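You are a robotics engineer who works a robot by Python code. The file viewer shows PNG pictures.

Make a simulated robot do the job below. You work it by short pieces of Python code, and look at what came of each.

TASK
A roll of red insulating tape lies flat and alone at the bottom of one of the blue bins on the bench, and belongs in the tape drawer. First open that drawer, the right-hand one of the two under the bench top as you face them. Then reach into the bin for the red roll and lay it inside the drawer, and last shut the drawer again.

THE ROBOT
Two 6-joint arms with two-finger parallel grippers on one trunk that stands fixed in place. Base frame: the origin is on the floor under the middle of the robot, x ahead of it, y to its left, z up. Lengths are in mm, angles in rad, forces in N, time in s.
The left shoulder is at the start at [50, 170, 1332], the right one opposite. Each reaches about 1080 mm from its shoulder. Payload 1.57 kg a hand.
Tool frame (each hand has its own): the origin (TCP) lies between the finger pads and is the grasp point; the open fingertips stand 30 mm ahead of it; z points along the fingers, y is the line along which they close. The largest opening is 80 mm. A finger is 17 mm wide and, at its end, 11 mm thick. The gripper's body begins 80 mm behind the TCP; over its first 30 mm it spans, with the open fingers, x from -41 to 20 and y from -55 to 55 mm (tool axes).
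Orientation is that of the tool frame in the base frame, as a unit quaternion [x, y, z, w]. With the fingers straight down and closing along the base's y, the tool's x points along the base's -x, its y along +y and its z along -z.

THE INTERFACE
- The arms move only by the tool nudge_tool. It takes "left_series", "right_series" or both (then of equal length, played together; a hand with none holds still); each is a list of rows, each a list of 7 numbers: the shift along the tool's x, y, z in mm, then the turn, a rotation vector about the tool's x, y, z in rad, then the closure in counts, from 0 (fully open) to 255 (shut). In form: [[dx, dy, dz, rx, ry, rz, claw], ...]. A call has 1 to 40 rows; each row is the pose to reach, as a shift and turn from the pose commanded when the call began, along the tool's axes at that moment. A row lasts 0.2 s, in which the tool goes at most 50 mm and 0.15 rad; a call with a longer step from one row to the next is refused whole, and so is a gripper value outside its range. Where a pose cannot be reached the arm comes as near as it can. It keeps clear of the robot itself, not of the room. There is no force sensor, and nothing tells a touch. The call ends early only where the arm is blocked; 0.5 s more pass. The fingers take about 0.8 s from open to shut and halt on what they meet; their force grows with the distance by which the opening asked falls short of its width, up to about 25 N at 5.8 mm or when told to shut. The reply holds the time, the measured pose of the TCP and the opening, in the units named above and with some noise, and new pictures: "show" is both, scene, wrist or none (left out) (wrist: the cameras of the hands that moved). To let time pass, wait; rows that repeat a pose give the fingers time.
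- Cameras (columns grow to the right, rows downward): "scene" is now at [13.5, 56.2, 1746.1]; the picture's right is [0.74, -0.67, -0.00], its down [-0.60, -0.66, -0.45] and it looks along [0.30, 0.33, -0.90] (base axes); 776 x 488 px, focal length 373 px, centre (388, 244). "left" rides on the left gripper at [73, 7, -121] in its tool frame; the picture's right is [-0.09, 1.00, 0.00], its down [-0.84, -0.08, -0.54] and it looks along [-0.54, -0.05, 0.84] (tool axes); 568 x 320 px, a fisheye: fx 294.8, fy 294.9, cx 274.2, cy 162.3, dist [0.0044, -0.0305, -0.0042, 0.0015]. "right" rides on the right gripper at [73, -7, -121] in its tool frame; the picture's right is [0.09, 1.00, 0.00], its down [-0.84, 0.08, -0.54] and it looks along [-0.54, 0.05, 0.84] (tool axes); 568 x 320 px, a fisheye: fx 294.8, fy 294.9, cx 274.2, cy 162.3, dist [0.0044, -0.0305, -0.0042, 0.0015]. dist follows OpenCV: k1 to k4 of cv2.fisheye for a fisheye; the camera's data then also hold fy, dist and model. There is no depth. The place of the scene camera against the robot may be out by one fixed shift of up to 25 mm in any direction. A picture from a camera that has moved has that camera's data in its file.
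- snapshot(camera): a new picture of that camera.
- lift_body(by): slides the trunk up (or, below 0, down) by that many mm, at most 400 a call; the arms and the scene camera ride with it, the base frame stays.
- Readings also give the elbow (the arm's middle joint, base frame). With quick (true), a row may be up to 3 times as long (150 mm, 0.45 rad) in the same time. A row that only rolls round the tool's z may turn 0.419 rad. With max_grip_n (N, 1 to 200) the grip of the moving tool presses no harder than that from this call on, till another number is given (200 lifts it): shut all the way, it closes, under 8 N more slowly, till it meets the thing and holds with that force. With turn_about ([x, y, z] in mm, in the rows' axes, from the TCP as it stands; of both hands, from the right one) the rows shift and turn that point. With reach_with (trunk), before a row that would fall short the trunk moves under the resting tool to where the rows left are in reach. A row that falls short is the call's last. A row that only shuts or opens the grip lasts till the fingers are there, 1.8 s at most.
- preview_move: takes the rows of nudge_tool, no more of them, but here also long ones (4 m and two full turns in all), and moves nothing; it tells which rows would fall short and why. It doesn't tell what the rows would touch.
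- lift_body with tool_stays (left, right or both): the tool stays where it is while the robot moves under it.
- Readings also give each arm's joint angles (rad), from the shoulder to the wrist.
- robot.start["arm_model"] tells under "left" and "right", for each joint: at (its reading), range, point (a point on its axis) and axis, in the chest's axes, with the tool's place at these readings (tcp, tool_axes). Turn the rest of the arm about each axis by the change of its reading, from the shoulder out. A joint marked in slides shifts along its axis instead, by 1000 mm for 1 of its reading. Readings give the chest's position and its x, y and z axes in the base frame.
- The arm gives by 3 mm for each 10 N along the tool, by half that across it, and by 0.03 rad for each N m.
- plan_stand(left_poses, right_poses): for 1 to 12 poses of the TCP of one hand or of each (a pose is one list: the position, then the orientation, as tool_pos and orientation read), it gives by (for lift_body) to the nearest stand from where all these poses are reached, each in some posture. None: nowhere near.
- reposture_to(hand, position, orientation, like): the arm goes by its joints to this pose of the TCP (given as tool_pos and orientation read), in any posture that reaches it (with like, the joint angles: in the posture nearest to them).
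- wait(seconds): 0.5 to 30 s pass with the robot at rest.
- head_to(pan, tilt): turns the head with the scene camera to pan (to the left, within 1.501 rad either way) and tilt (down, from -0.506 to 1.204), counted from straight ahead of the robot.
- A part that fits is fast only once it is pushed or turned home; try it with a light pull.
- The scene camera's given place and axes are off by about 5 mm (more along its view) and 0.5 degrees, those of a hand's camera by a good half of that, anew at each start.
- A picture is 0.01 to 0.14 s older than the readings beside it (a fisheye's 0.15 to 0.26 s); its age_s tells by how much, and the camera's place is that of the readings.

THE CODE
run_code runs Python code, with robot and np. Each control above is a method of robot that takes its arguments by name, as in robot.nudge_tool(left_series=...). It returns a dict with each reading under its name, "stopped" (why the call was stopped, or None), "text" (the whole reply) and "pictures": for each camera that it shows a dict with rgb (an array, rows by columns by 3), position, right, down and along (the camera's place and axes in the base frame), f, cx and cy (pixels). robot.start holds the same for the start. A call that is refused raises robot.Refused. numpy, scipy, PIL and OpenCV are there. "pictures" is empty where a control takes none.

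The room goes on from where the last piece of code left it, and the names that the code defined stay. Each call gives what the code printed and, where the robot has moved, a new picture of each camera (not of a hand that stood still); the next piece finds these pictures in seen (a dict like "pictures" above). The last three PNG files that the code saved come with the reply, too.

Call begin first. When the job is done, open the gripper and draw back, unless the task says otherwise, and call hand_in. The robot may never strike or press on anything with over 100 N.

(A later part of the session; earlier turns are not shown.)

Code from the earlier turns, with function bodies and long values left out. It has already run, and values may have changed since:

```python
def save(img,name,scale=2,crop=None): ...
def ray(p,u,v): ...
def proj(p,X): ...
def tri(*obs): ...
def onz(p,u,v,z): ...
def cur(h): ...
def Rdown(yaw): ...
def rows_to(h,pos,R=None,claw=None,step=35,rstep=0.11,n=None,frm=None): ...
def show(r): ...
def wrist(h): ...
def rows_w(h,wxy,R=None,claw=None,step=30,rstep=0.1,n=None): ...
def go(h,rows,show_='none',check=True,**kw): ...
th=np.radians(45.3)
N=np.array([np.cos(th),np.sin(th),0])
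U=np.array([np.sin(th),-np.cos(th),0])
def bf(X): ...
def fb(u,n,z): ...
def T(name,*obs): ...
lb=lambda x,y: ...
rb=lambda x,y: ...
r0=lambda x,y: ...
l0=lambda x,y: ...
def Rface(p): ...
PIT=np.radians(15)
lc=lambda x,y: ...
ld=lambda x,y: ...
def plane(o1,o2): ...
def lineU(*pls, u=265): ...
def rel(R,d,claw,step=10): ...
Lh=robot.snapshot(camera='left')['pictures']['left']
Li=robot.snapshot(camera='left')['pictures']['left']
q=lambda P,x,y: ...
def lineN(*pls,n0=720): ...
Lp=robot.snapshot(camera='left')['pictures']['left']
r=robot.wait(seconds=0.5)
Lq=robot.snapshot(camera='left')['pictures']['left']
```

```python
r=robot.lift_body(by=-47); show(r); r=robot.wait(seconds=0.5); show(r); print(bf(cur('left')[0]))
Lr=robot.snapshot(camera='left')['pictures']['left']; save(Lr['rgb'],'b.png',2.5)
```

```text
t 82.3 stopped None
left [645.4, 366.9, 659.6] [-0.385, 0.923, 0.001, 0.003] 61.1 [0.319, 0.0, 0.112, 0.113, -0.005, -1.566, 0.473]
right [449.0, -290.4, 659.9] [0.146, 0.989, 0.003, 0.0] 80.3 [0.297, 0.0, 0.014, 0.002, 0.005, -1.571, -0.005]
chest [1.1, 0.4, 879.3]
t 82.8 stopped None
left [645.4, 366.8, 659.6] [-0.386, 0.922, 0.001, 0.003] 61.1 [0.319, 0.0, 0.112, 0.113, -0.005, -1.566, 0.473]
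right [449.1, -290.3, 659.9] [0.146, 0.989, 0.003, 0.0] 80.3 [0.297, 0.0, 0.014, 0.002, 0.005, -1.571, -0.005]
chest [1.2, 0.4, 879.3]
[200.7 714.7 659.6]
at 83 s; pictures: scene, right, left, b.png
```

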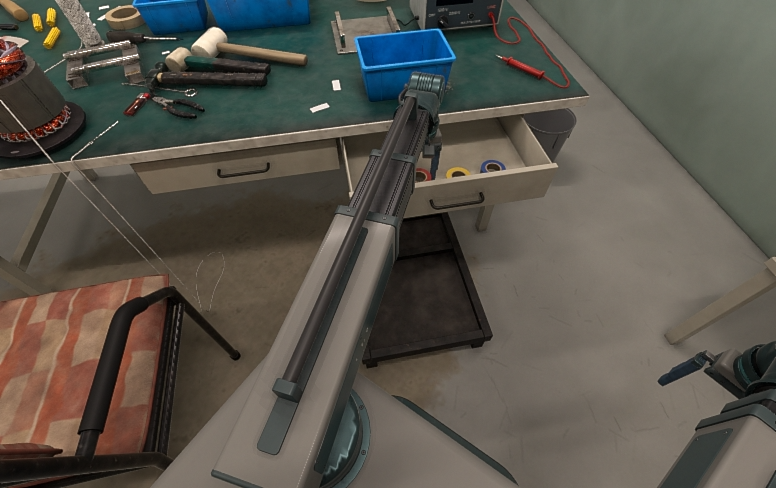

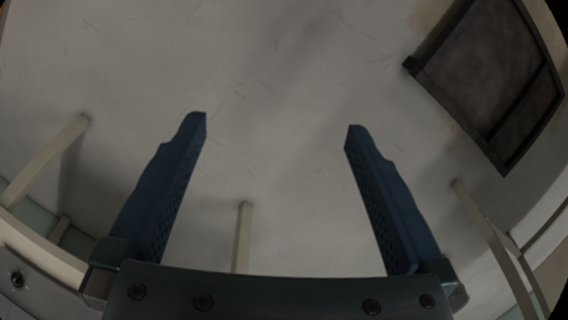

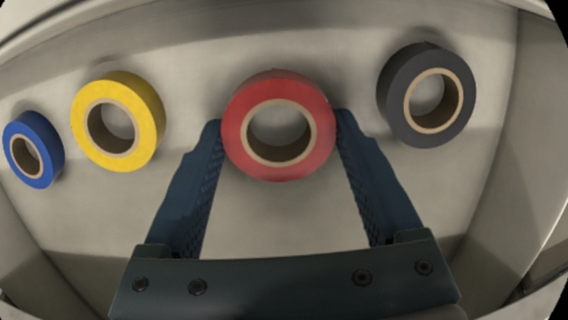

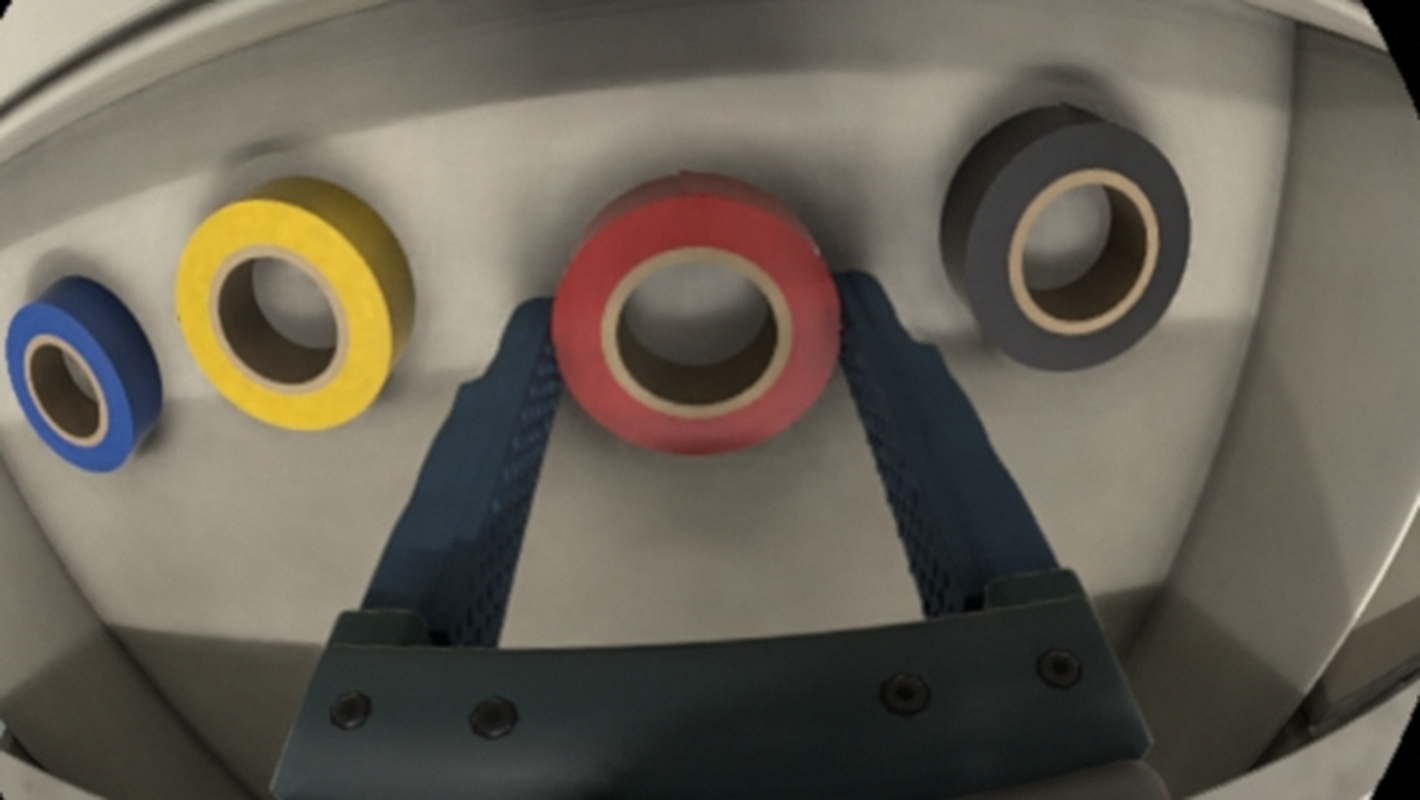

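```python
y=T('yellow',q(Lh,648,358),q(Li,485,114),q(Lp,442,164),q(Lq,350,245),q(Lr,279,319))
b=T('black',q(Li,840,80),q(Lp,914,122),q(Lq,1008,190),q(Lr,1083,251))
r=robot.lift_body(by=-6); show(r); r=robot.wait(seconds=0.5); show(r); print(bf(cur('left')[0]))
Ls=robot.snapshot(camera='left')['pictures']['left']; save(Ls['rgb'],'a.png',2.5)
r=go('left',[[0,0,0,0,0,0,c] for c in (55,45,30,10,10)]); print(bf(cur('left')[0]))
r=robot.wait(seconds=0.5); show(r)
Lt=robot.snapshot(camera='left')['pictures']['left']; save(Lt['rgb'],'b.png',2.5)
```

```text
yellow [705.5 289.6 638.2] bench [297.8 702.1 638.2] err [1.  2.1 0.7 0.7 1.6]
black [570.3 425.3 633.5] bench [106.2 703.5 633.5] err [1.3 1.  1.  0.7]
t 83.4 stopped None
left [643.6, 367.2, 655.0] [-0.386, 0.923, 0.002, 0.002] 61.5 [0.319, 0.0, 0.112, 0.113, -0.005, -1.566, 0.473]
right [448.7, -292.1, 655.0] [0.146, 0.989, 0.003, 0.0] 80.3 [0.298, 0.0, 0.014, 0.002, 0.005, -1.571, -0.007]
chest [0.5, -0.1, 875.1]
t 84.0 stopped None
left [643.6, 367.2, 654.8] [-0.386, 0.923, 0.002, 0.002] 61.0 [0.319, 0.0, 0.112, 0.113, -0.005, -1.566, 0.473]
right [448.7, -292.1, 654.9] [0.146, 0.989, 0.003, 0.0] 80.3 [0.298, 0.0, 0.014, 0.002, 0.005, -1.571, -0.007]
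chest [0.5, -0.1, 875.0]
[199.2 713.7 654.8]
t 85.8 stopped None
left [646.0, 367.7, 654.4] [-0.386, 0.922, 0.0, 0.001] 77.2 [0.321, 0.0, 0.112, 0.115, 0.0, -1.569, 0.469]
right [449.2, -291.8, 654.5] [0.146, 0.989, 0.003, 0.0] 80.3 [0.298, 0.0, 0.014, 0.002, 0.005, -1.571, -0.007]
chest [0.6, 0.0, 875.0]
[200.5 715.8 654.4]
t 86.3 stopped None
left [646.0, 367.7, 654.4] [-0.386, 0.922, 0.0, 0.001] 77.2 [0.321, 0.0, 0.112, 0.113, 0.0, -1.569, 0.469]
right [449.0, -292.1, 654.3] [0.146, 0.989, 0.003, 0.0] 80.3 [0.298, 0.0, 0.014, 0.002, 0.005, -1.571, -0.007]
chest [0.6, 0.0, 875.0]
at 86 s; pictures: scene, right, left, a.png, b.png
```

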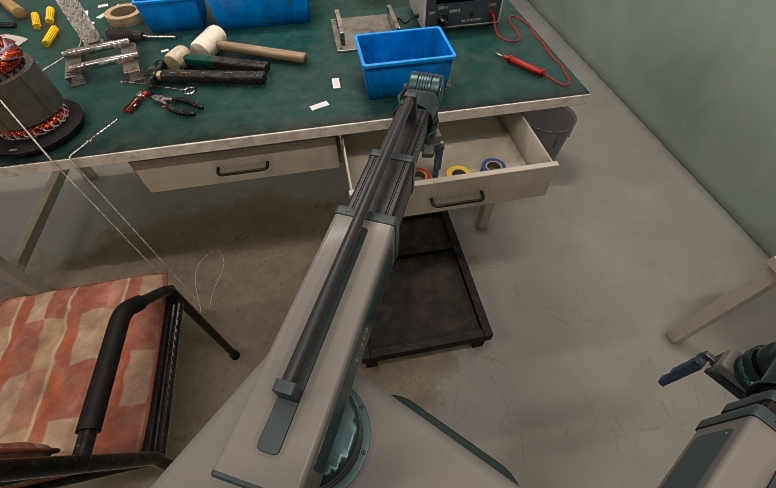

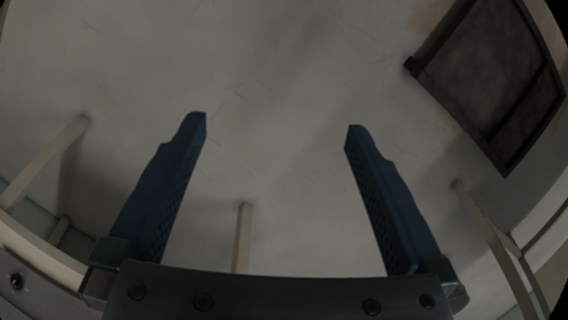

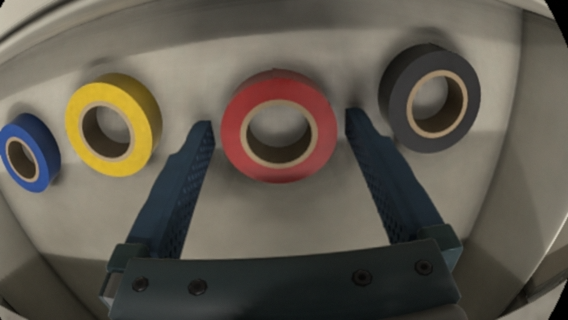

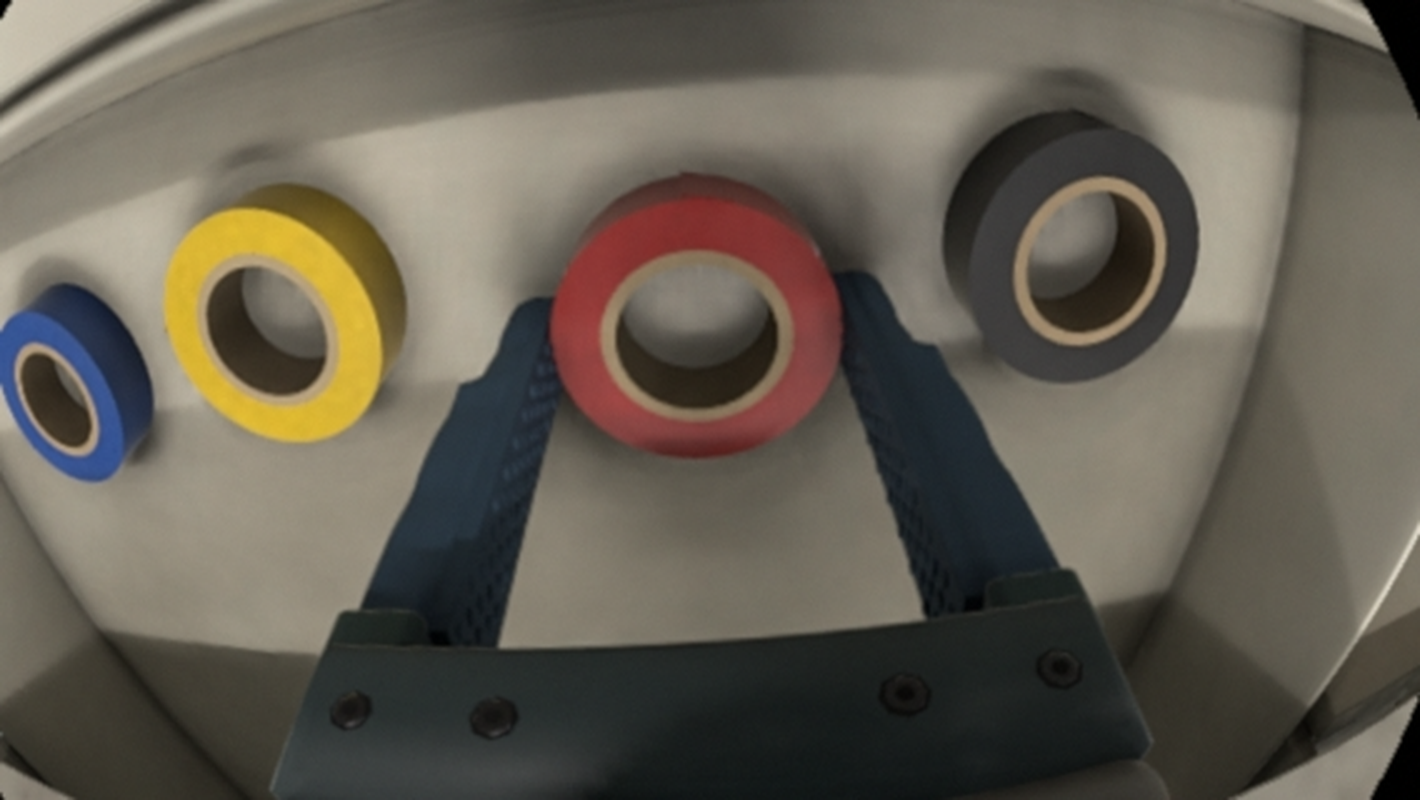

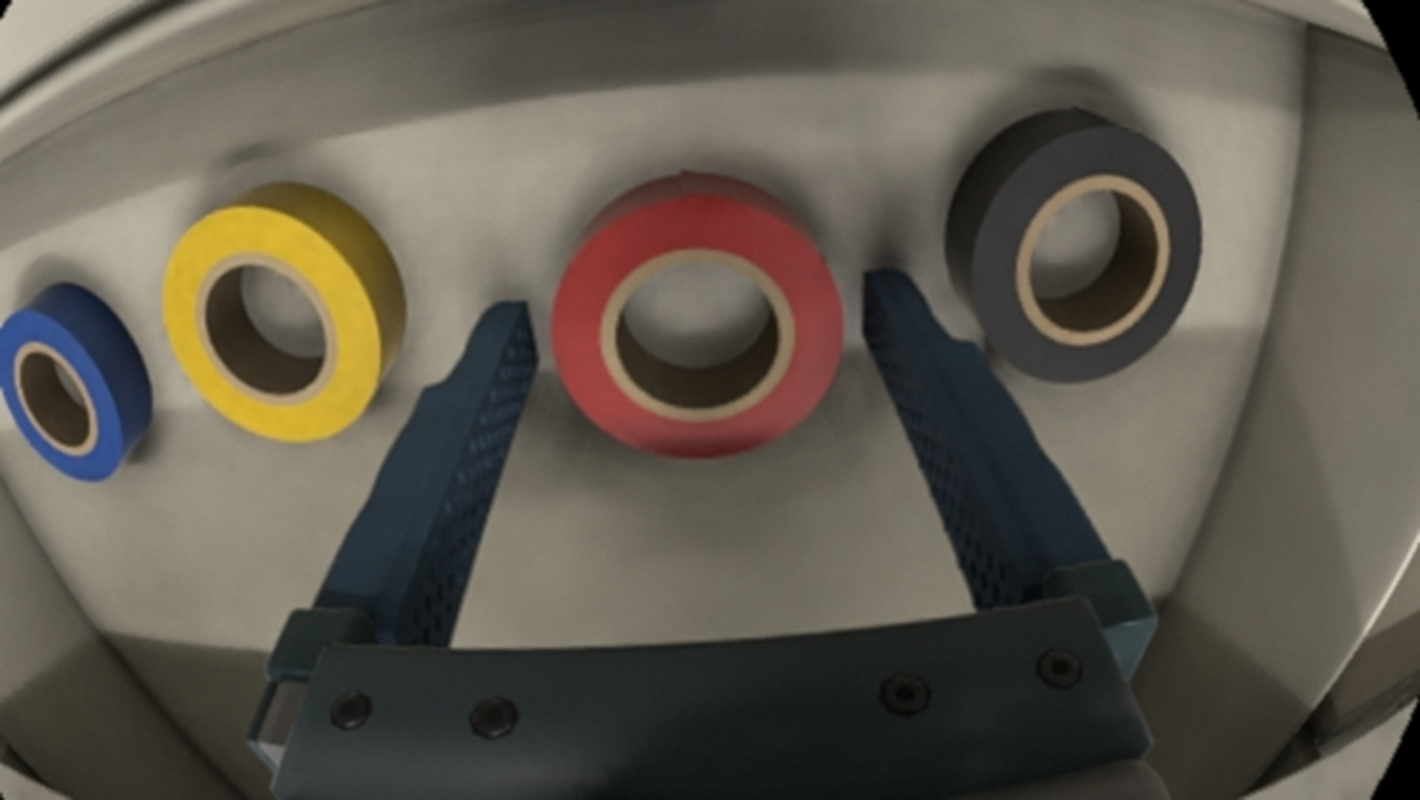

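```python
r=robot.lift_body(by=190); show(r); r=robot.wait(seconds=0.5); show(r); print(bf(cur('left')[0]))
Lu=robot.snapshot(camera='left')['pictures']['left']; save(Lu['rgb'],'a.png',2.5)
r=go('left',rows_w('left',fb(293,318,0)[:2],Rface(PIT),claw=140),max_grip_n=200); print(bf(cur('left')[0]))
r=robot.head_to(pan=0.6,tilt=0.85); show(r); save(r['pictures']['scene']['rgb'],'b.png',4,(300,100,600,320))
```

```text
t 88.9 stopped None
left [644.6, 368.0, 843.0] [-0.386, 0.922, 0.0, 0.001] 77.3 [0.321, 0.0, 0.112, 0.113, -0.002, -1.567, 0.471]
right [450.3, -291.6, 843.7] [0.146, 0.989, 0.003, 0.0] 80.3 [0.297, 0.0, 0.014, 0.002, 0.005, -1.571, -0.005]
chest [0.6, -0.2, 1065.4]
t 89.5 stopped None
left [644.6, 368.1, 843.0] [-0.386, 0.922, 0.0, 0.001] 77.3 [0.321, 0.0, 0.112, 0.113, -0.002, -1.567, 0.471]
right [450.3, -291.6, 843.7] [0.146, 0.989, 0.003, 0.0] 80.3 [0.297, 0.0, 0.014, 0.002, 0.005, -1.571, -0.005]
chest [0.5, -0.3, 1065.4]
[199.3 715.1 843. ]
t 95.1 stopped None
left [580.9, 169.8, 1007.5] [0.302, 0.733, 0.563, 0.234] 36.4 [-0.377, 0.0, 0.003, 0.005, -1.29, -1.176, -0.106]
right [450.0, -291.9, 843.7] [0.146, 0.989, 0.003, 0.0] 80.3 [0.297, 0.0, 0.014, 0.002, 0.005, -1.571, -0.005]
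chest [0.2, -0.7, 1065.4]
[ 293.5  529.3 1007.5]
t 96.1 stopped None
left [580.7, 170.6, 1006.4] [0.302, 0.733, 0.563, 0.234] 36.4 [-0.377, 0.0, 0.003, 0.005, -1.29, -1.176, -0.106]
right [450.1, -292.0, 843.7] [0.146, 0.989, 0.003, 0.0] 80.3 [0.297, 0.0, 0.014, 0.002, 0.005, -1.571, -0.005]
chest [0.5, -0.1, 1063.2]
at 96 s; pictures: scene, right, left, a.png, b.png
```

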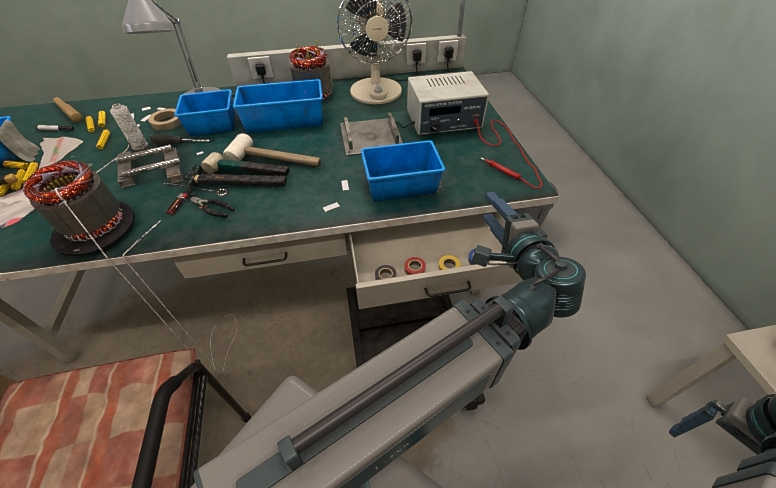

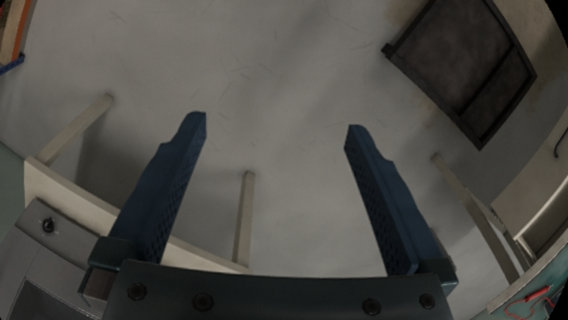

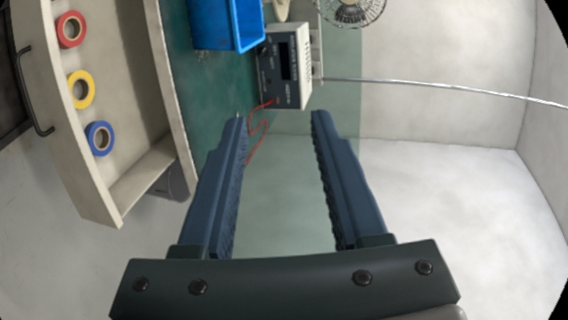

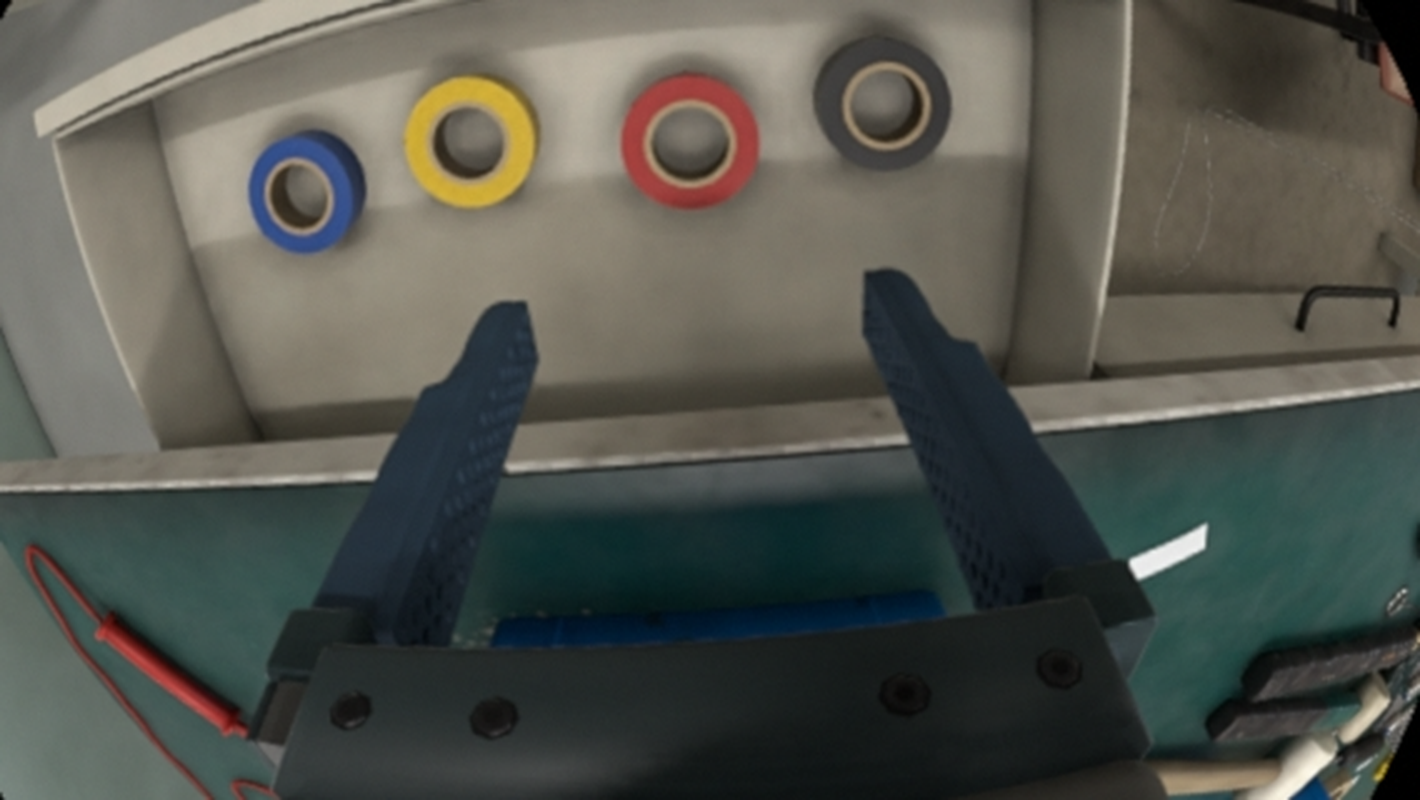

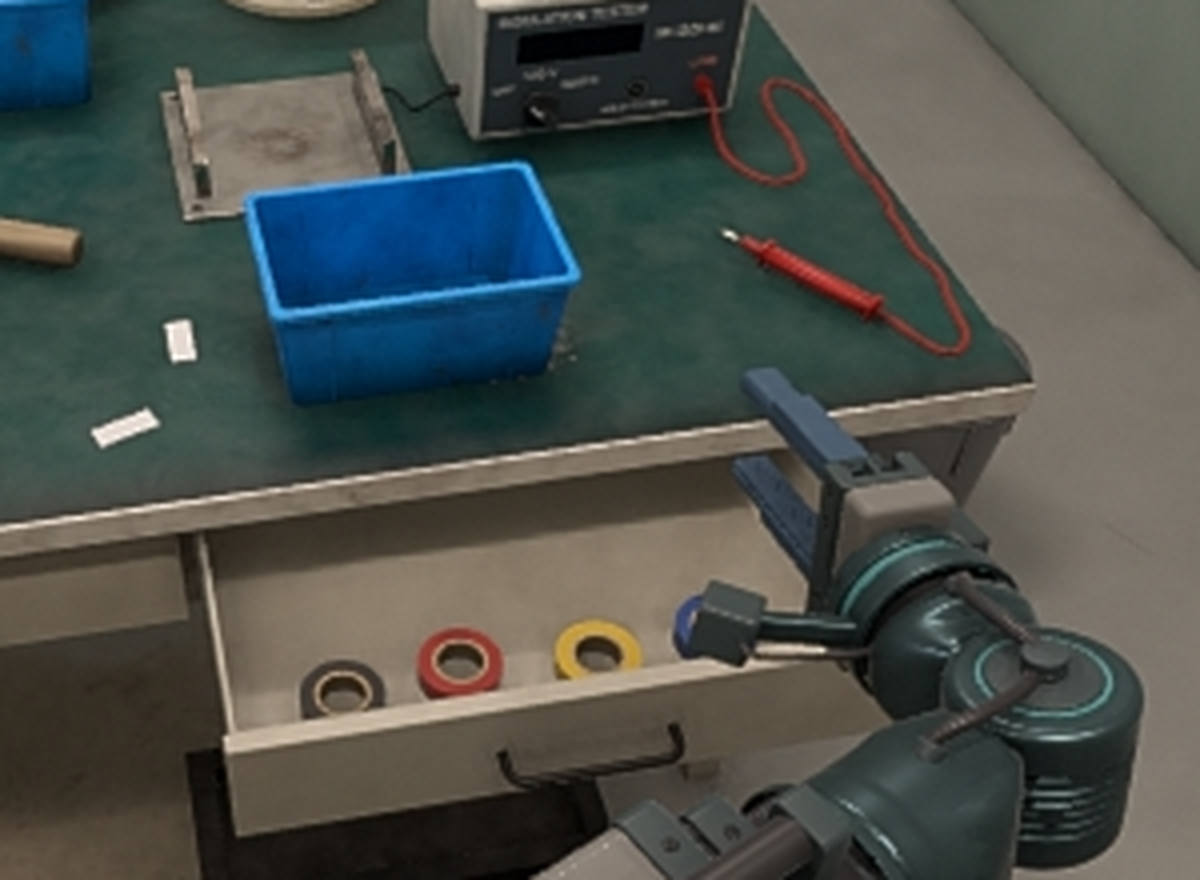

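```python
r=robot.lift_body(by=float(669.0-cur('left')[0][2])); show(r); r=robot.wait(seconds=0.5); show(r); print(bf(cur('left')[0]))
r=robot.head_to(pan=0.6,tilt=0.75)
Lv=robot.snapshot(camera='left')['pictures']['left']; save(Lv['rgb'],'a.png',2.5)
for u in (220,268,315): print(proj(Lv,fb(u,791.3-201,666.5))*2.5)
```

```text
t 100.4 stopped None
left [579.8, 170.0, 670.2] [0.303, 0.733, 0.563, 0.233] 36.4 [-0.375, 0.0, 0.003, 0.005, -1.288, -1.176, -0.108]
right [449.8, -291.5, 506.7] [0.146, 0.989, 0.003, 0.0] 80.3 [0.297, 0.0, 0.014, 0.003, 0.005, -1.571, -0.005]
chest [1.8, -0.3, 727.9]
t 100.9 stopped None
left [579.8, 169.9, 670.2] [0.302, 0.733, 0.563, 0.234] 36.4 [-0.375, 0.0, 0.003, 0.005, -1.286, -1.176, -0.108]
right [449.8, -291.6, 506.8] [0.146, 0.989, 0.003, 0.0] 80.3 [0.297, 0.0, 0.014, 0.002, 0.005, -1.571, -0.007]
chest [1.8, -0.3, 727.9]
[292.6 528.6 670.2]
[704.3 -15.7]
[720.3 174.6]
[732.1 339.3]
at 102 s; pictures: scene, right, left, a.png
```

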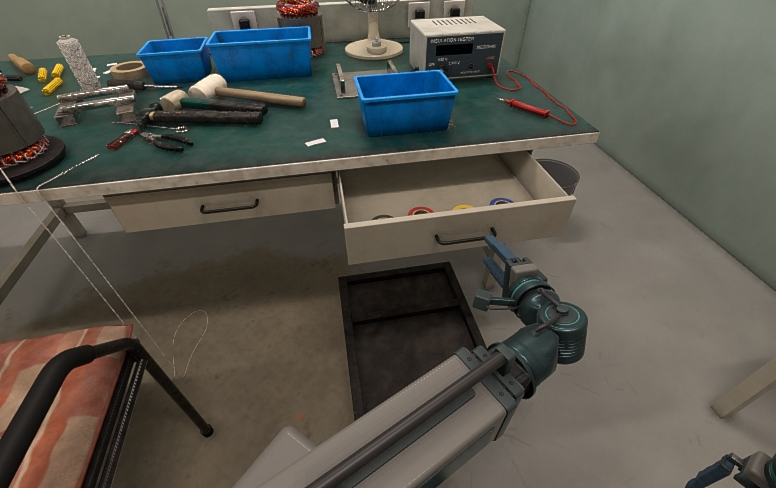

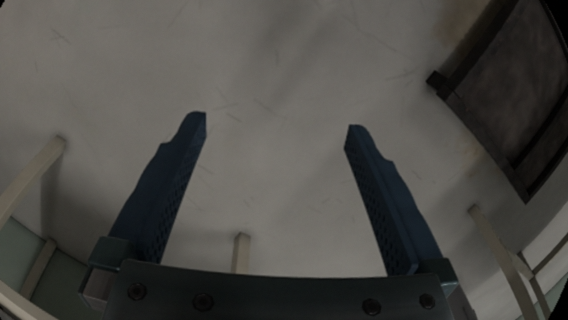

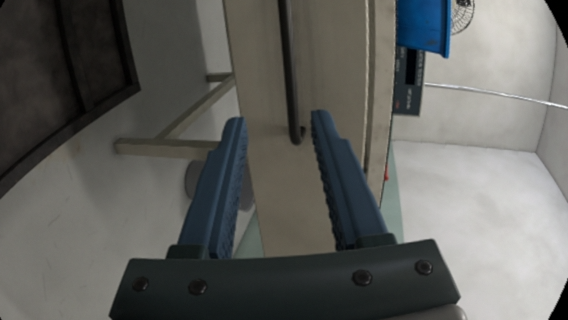

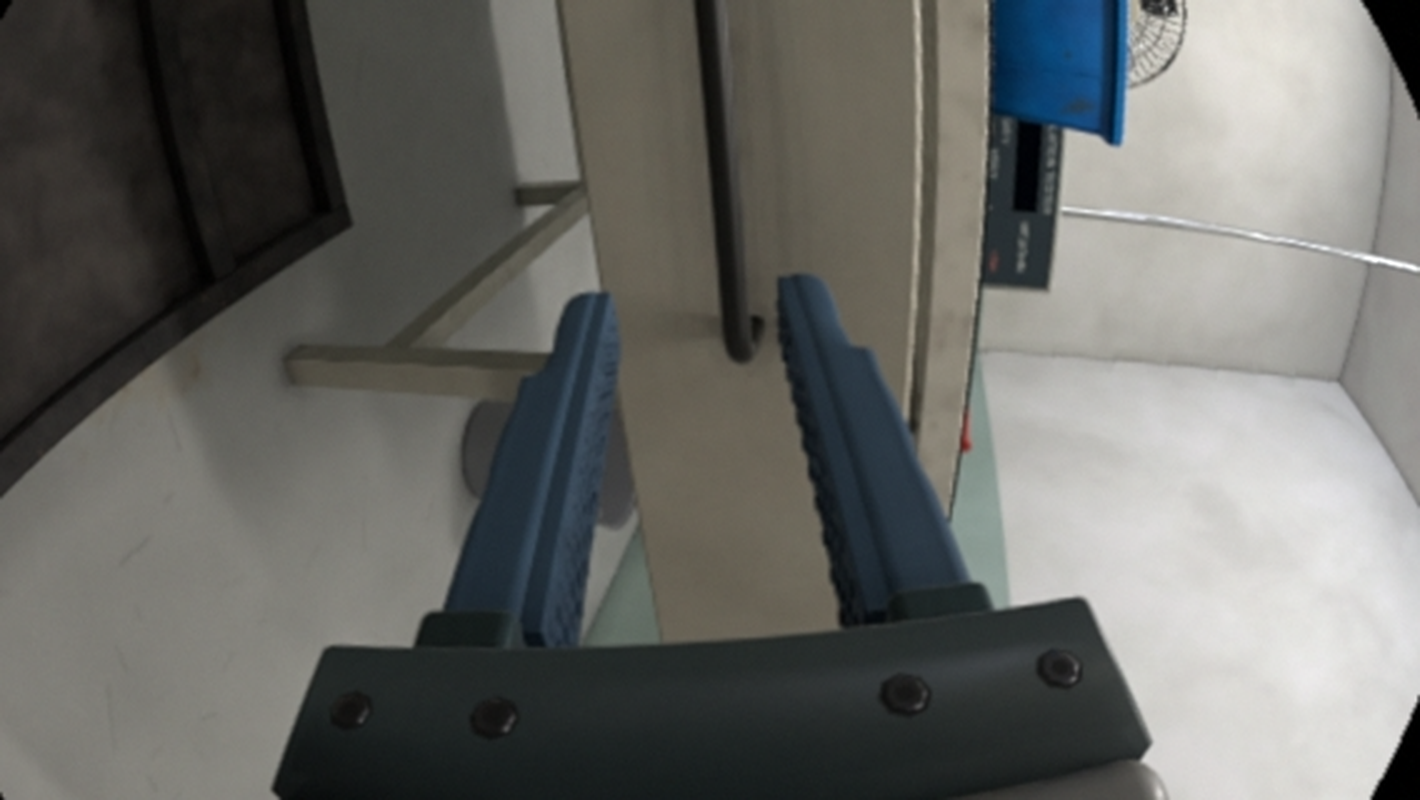

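```python
r=robot.lift_body(by=-2); show(r)
p=bf(cur('left')[0]); print(p)
r=go('left',rel(Rface(PIT),(268-p[0])*U+(576-p[1])*N,140,step=8)); print(bf(cur('left')[0]))
r=go('left',[[0,0,0,0,0,0,255]]*3); print(bf(cur('left')[0]))
r=robot.wait(seconds=0.5); show(r); print(bf(cur('left')[0]))
Lw=robot.snapshot(camera='left')['pictures']['left']; save(Lw['rgb'],'a.png',2.5)
if 5<r['left_opening']<12:
    r=go('left',rel(Rface(PIT),175*N,255,step=7)); print(bf(cur('left')[0]))
    r=robot.wait(seconds=0.5); show(r); print(bf(cur('left')[0]))
    Lx=robot.snapshot(camera='left')['pictures']['left']; save(Lx['rgb'],'b.png',2.5)
```

```text
t 102.8 stopped None
left [580.8, 170.9, 667.7] [0.302, 0.733, 0.563, 0.234] 36.4 [-0.377, 0.0, 0.003, 0.005, -1.288, -1.176, -0.108]
right [449.7, -291.2, 505.2] [0.146, 0.989, 0.003, 0.0] 80.3 [0.295, 0.0, 0.014, 0.002, 0.005, -1.571, -0.005]
chest [1.3, -0.9, 725.0]
[292.6 530.  667.7]
t 104.8 stopped None
left [595.8, 219.9, 668.6] [0.303, 0.733, 0.562, 0.235] 36.4 [-0.248, 0.0, 0.002, 0.005, -1.269, -1.052, -0.148]
right [449.7, -291.2, 505.2] [0.146, 0.989, 0.003, 0.0] 80.3 [0.295, 0.0, 0.014, 0.002, 0.005, -1.571, -0.005]
chest [1.3, -0.8, 725.0]
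[268.8 575.4 668.6]
t 106.1 stopped None
left [596.3, 219.8, 668.6] [0.303, 0.733, 0.563, 0.234] 7.7 [-0.248, 0.0, 0.003, 0.005, -1.269, -1.052, -0.15]
right [449.8, -291.2, 505.2] [0.146, 0.989, 0.003, 0.0] 80.3 [0.295, 0.0, 0.014, 0.002, 0.005, -1.571, -0.005]
chest [1.4, -0.8, 725.0]
[269.2 575.7 668.6]
t 106.6 stopped None
left [596.3, 219.8, 668.6] [0.303, 0.733, 0.563, 0.234] 7.7 [-0.248, 0.0, 0.003, 0.005, -1.269, -1.052, -0.15]
right [449.8, -291.2, 505.2] [0.146, 0.989, 0.003, 0.0] 80.3 [0.295, 0.0, 0.014, 0.002, 0.005, -1.571, -0.005]
chest [1.3, -0.8, 725.0]
[269.2 575.7 668.6]
t 112.0 stopped None
left [717.5, 342.1, 667.4] [0.304, 0.733, 0.561, 0.236] 7.7 [0.044, 0.0, 0.058, 0.059, -1.19, -0.771, -0.274]
right [449.8, -291.7, 505.2] [0.146, 0.989, 0.003, 0.0] 80.3 [0.297, 0.0, 0.014, 0.002, 0.005, -1.571, -0.005]
chest [1.2, -0.9, 725.0]
[269.4 747.9 667.4]
t 112.5 stopped None
left [717.5, 342.2, 667.4] [0.304, 0.733, 0.561, 0.236] 7.7 [0.044, 0.0, 0.058, 0.059, -1.19, -0.771, -0.274]
right [449.9, -291.7, 505.2] [0.146, 0.989, 0.003, 0.0] 80.3 [0.297, 0.0, 0.014, 0.002, 0.005, -1.571, -0.005]
chest [1.2, -0.9, 725.0]
[269.3 747.9 667.4]
at 113 s; pictures: scene, left, a.png, b.png
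```

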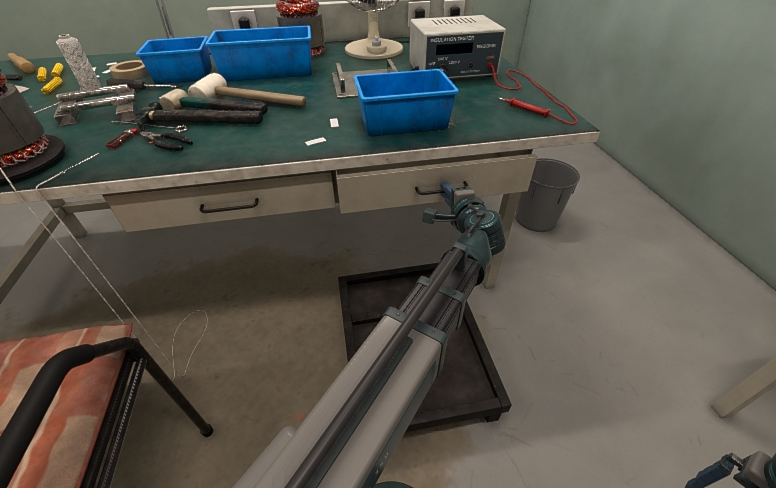

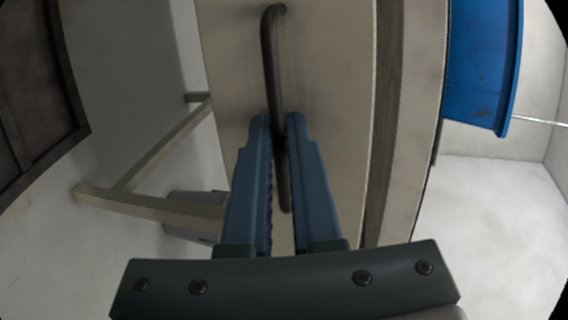

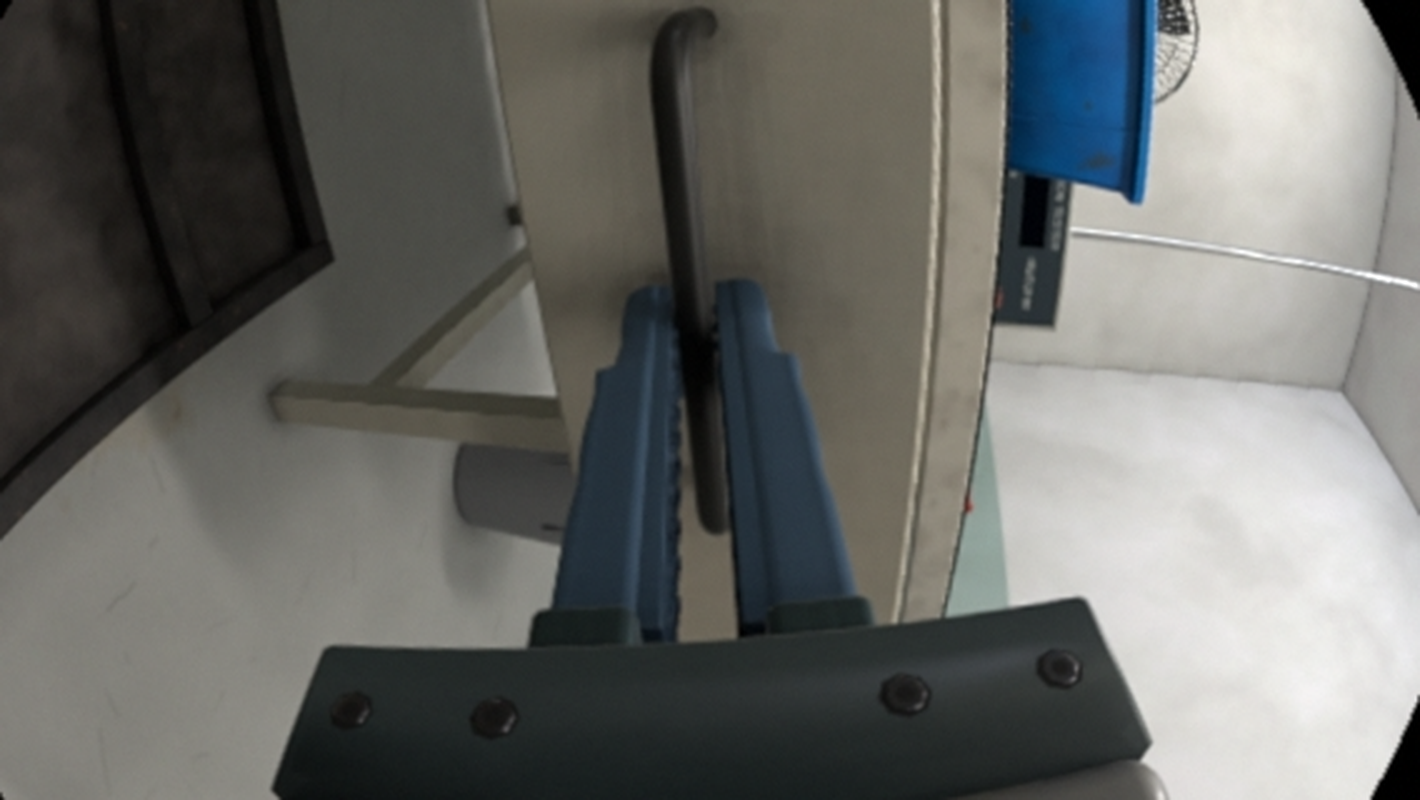

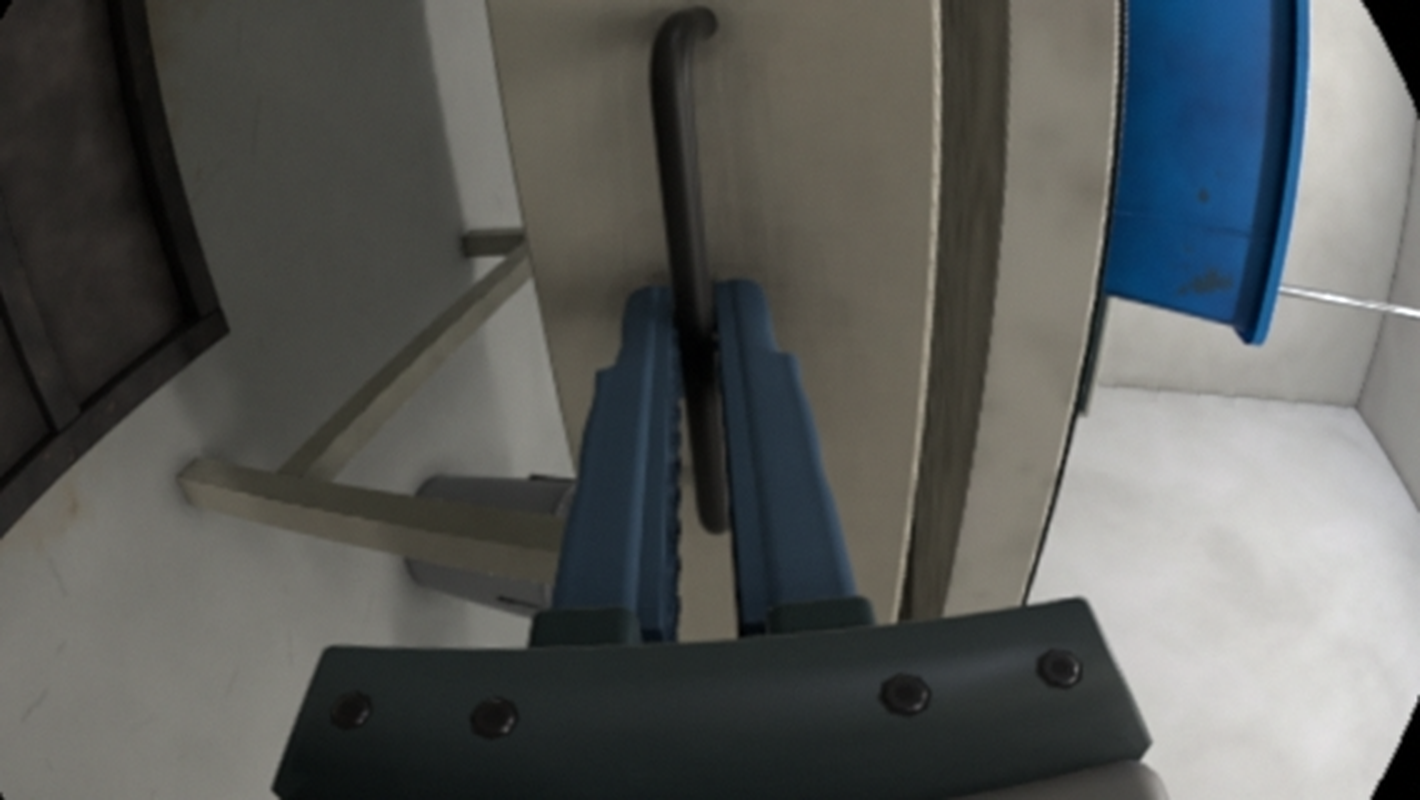

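```python
r=go('left',rel(Rface(PIT),34*N,255,step=3)); print(bf(cur('left')[0]))
r=robot.wait(seconds=0.6); show(r); print(bf(cur('left')[0]))
Ly=robot.snapshot(camera='left')['pictures']['left']; save(Ly['rgb'],'b.png',2.5)
```

```text
t 115.1 stopped None
left [737.3, 361.5, 668.0] [0.304, 0.733, 0.561, 0.236] 7.7 [0.08, 0.0, 0.068, 0.07, -1.176, -0.74, -0.293]
right [450.4, -291.7, 505.4] [0.146, 0.989, 0.003, 0.0] 80.3 [0.297, 0.0, 0.014, 0.002, 0.005, -1.571, -0.005]
chest [0.9, -1.2, 724.8]
[269.8 775.6 668. ]
t 115.7 stopped None
left [737.3, 361.5, 668.0] [0.304, 0.733, 0.561, 0.236] 7.7 [0.08, 0.0, 0.068, 0.07, -1.176, -0.74, -0.293]
right [450.5, -291.7, 505.5] [0.146, 0.989, 0.003, 0.0] 80.3 [0.297, 0.0, 0.014, 0.002, 0.005, -1.571, -0.005]
chest [1.0, -1.2, 724.9]
[269.8 775.6 668. ]
at 116 s; pictures: scene, left, b.png
```

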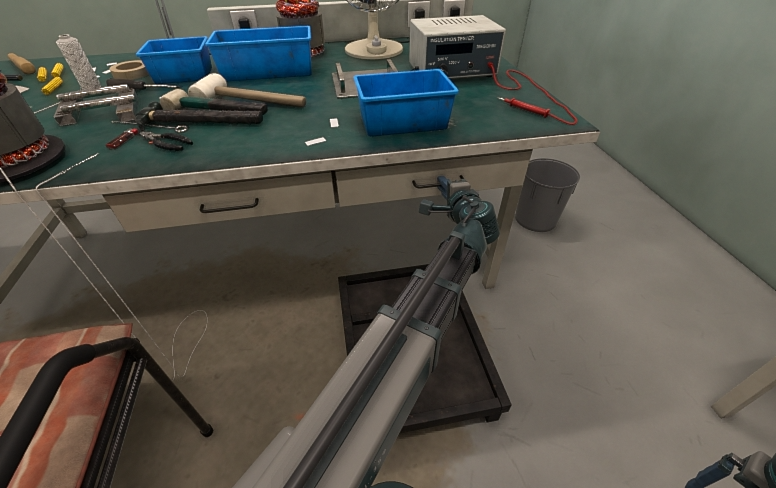

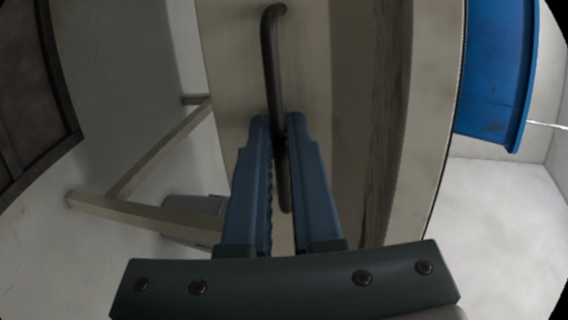

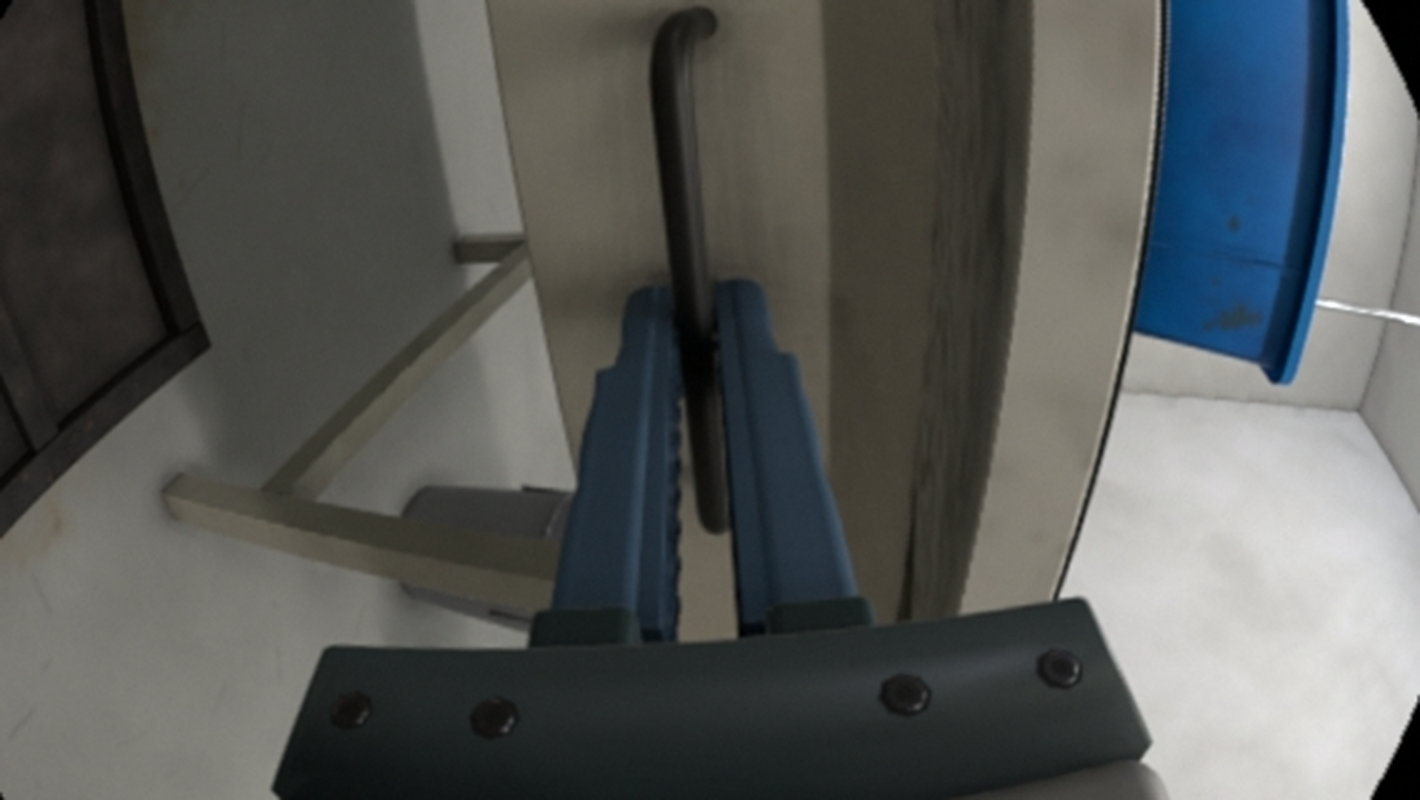

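```python
r=go('left',rel(Rface(PIT),3.5*N,255,step=1.5)); print(bf(cur('left')[0]))
r=robot.wait(seconds=0.6); show(r); print(bf(cur('left')[0]))
Lz=robot.snapshot(camera='left')['pictures']['left']; save(Lz['rgb'],'b.png',2.5)
```

```text
t 116.6 stopped None
left [737.7, 362.0, 668.0] [0.304, 0.733, 0.561, 0.235] 7.7 [0.08, 0.0, 0.068, 0.07, -1.173, -0.74, -0.297]
right [450.4, -291.7, 505.5] [0.144, 0.99, 0.005, 0.001] 80.3 [0.297, 0.0, 0.014, 0.003, 0.005, -1.571, -0.005]
chest [-0.5, -1.0, 725.6]
[269.7 776.2 668. ]
t 117.2 stopped None
left [738.3, 362.3, 667.4] [0.304, 0.733, 0.561, 0.235] 7.7 [0.08, 0.0, 0.068, 0.07, -1.173, -0.74, -0.297]
right [450.5, -291.7, 505.5] [0.145, 0.989, 0.002, 0.001] 80.3 [0.297, 0.0, 0.014, 0.003, 0.005, -1.571, -0.005]
chest [-0.4, -0.9, 725.6]
[269.9 776.8 667.4]
at 117 s; pictures: scene, b.png
```

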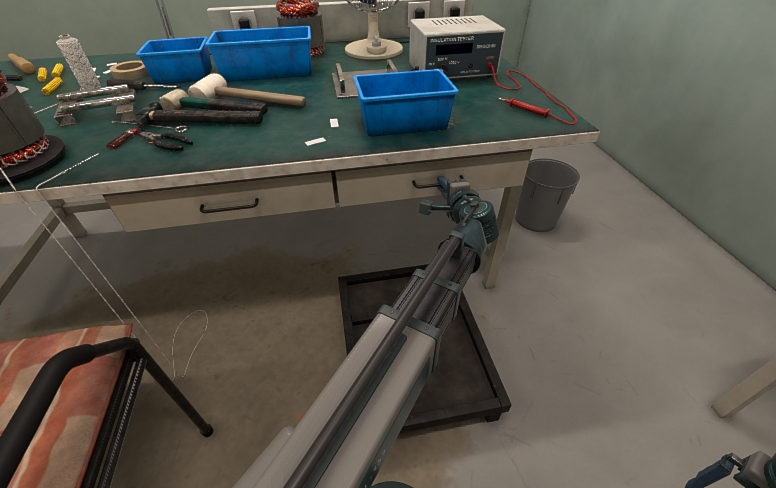

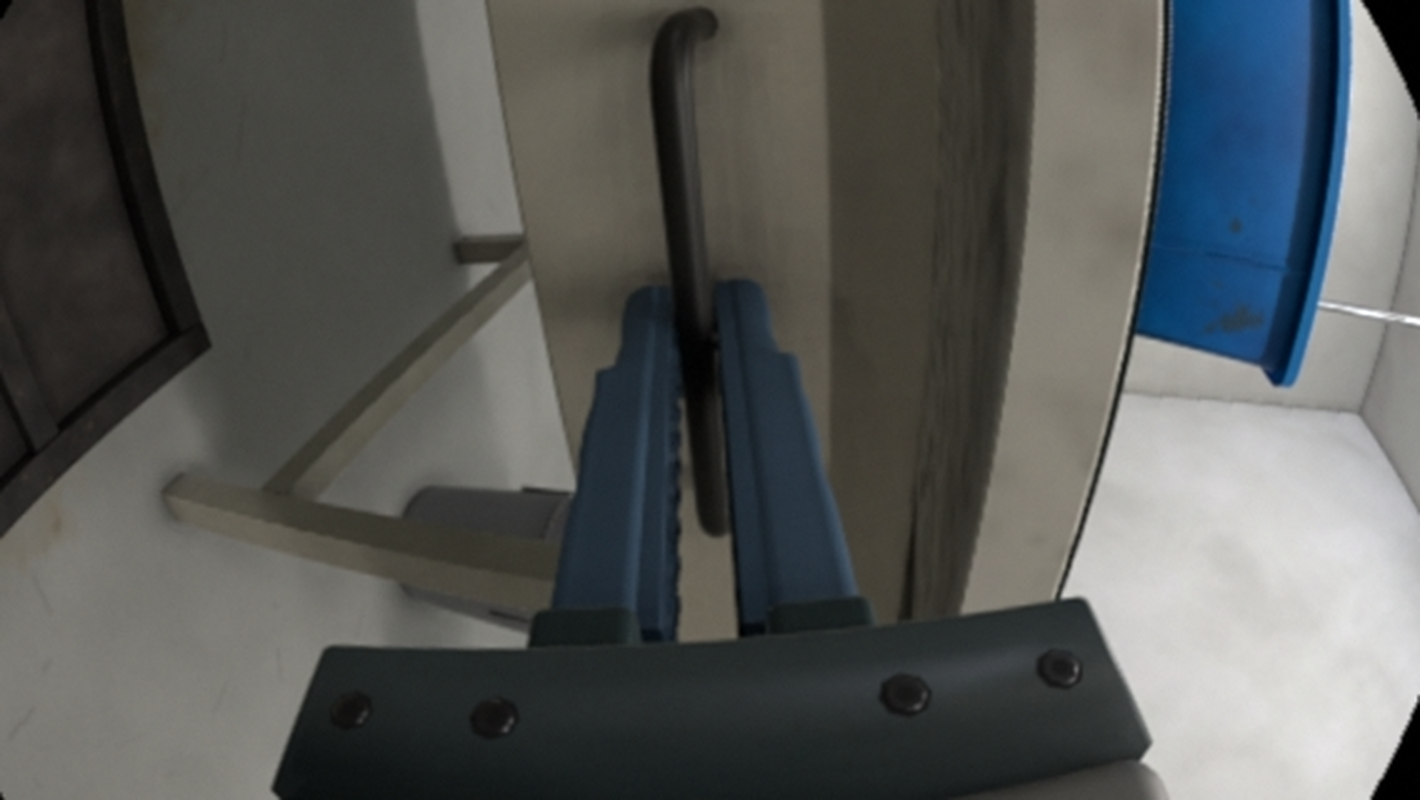

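```python
r=go('left',rel(Rface(PIT),-6*N,255,step=3)); print(bf(cur('left')[0]))
r=go('left',[[0,0,0,0,0,0,170]]*3); print(bf(cur('left')[0]))
r=go('left',rel(Rface(PIT),-90*N,170,step=10)); print(bf(cur('left')[0]))
r=go('left',[[0,0,0,0,0,0,0]]*2); r=robot.wait(seconds=0.6); show(r); print(bf(cur('left')[0]))
La=robot.snapshot(camera='left')['pictures']['left']; save(La['rgb'],'a.png',2.5)
for nm,X in (('base R',[810.5,352.2,666.]),('base L',[723.8,436.5,666.8])): print(nm,proj(La,X)*2.5)
```

```text
t 117.8 stopped None
left [738.3, 362.3, 667.3] [0.304, 0.733, 0.561, 0.235] 7.7 [0.08, 0.0, 0.068, 0.07, -1.176, -0.74, -0.293]
right [450.9, -291.3, 505.5] [0.145, 0.989, 0.002, 0.001] 80.3 [0.297, 0.0, 0.014, 0.002, 0.005, -1.571, -0.005]
chest [-0.4, 0.7, 726.0]
[269.9 776.8 667.3]
t 119.0 stopped None
left [737.4, 362.6, 665.7] [0.301, 0.736, 0.56, 0.231] 24.4 [0.08, 0.0, 0.068, 0.072, -1.171, -0.75, -0.295]
right [450.6, -291.5, 505.3] [0.145, 0.989, 0.002, 0.001] 80.3 [0.297, 0.0, 0.014, 0.002, 0.005, -1.571, -0.007]
chest [-0.3, 0.8, 725.9]
[269.1 776.4 665.7]
t 121.2 stopped None
left [676.3, 301.6, 668.1] [0.301, 0.734, 0.562, 0.232] 26.8 [-0.038, 0.0, 0.037, 0.04, -1.222, -0.859, -0.229]
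right [450.7, -291.2, 505.5] [0.145, 0.989, 0.002, 0.001] 80.3 [0.297, 0.0, 0.014, 0.002, 0.005, -1.571, -0.005]
chest [-0.5, 0.9, 726.0]
[268.6 690.1 668.1]
t 122.8 stopped None
left [676.5, 301.9, 668.2] [0.302, 0.734, 0.563, 0.231] 79.3 [-0.038, 0.0, 0.038, 0.04, -1.223, -0.859, -0.23]
right [450.8, -291.3, 505.5] [0.145, 0.989, 0.002, 0.001] 80.3 [0.297, 0.0, 0.014, 0.002, 0.005, -1.571, -0.005]
chest [-0.4, 0.9, 726.0]
t 123.4 stopped None
left [676.5, 301.9, 668.2] [0.302, 0.734, 0.563, 0.231] 79.3 [-0.038, 0.0, 0.038, 0.04, -1.223, -0.859, -0.23]
right [450.8, -291.2, 505.5] [0.145, 0.989, 0.002, 0.001] 80.3 [0.297, 0.0, 0.014, 0.002, 0.005, -1.571, -0.005]
chest [-0.4, 0.9, 726.0]
[268.5 690.4 668.2]
base R [777.9 344.1]
base L [761.9  14.1]
at 123 s; pictures: scene, left, a.png
```

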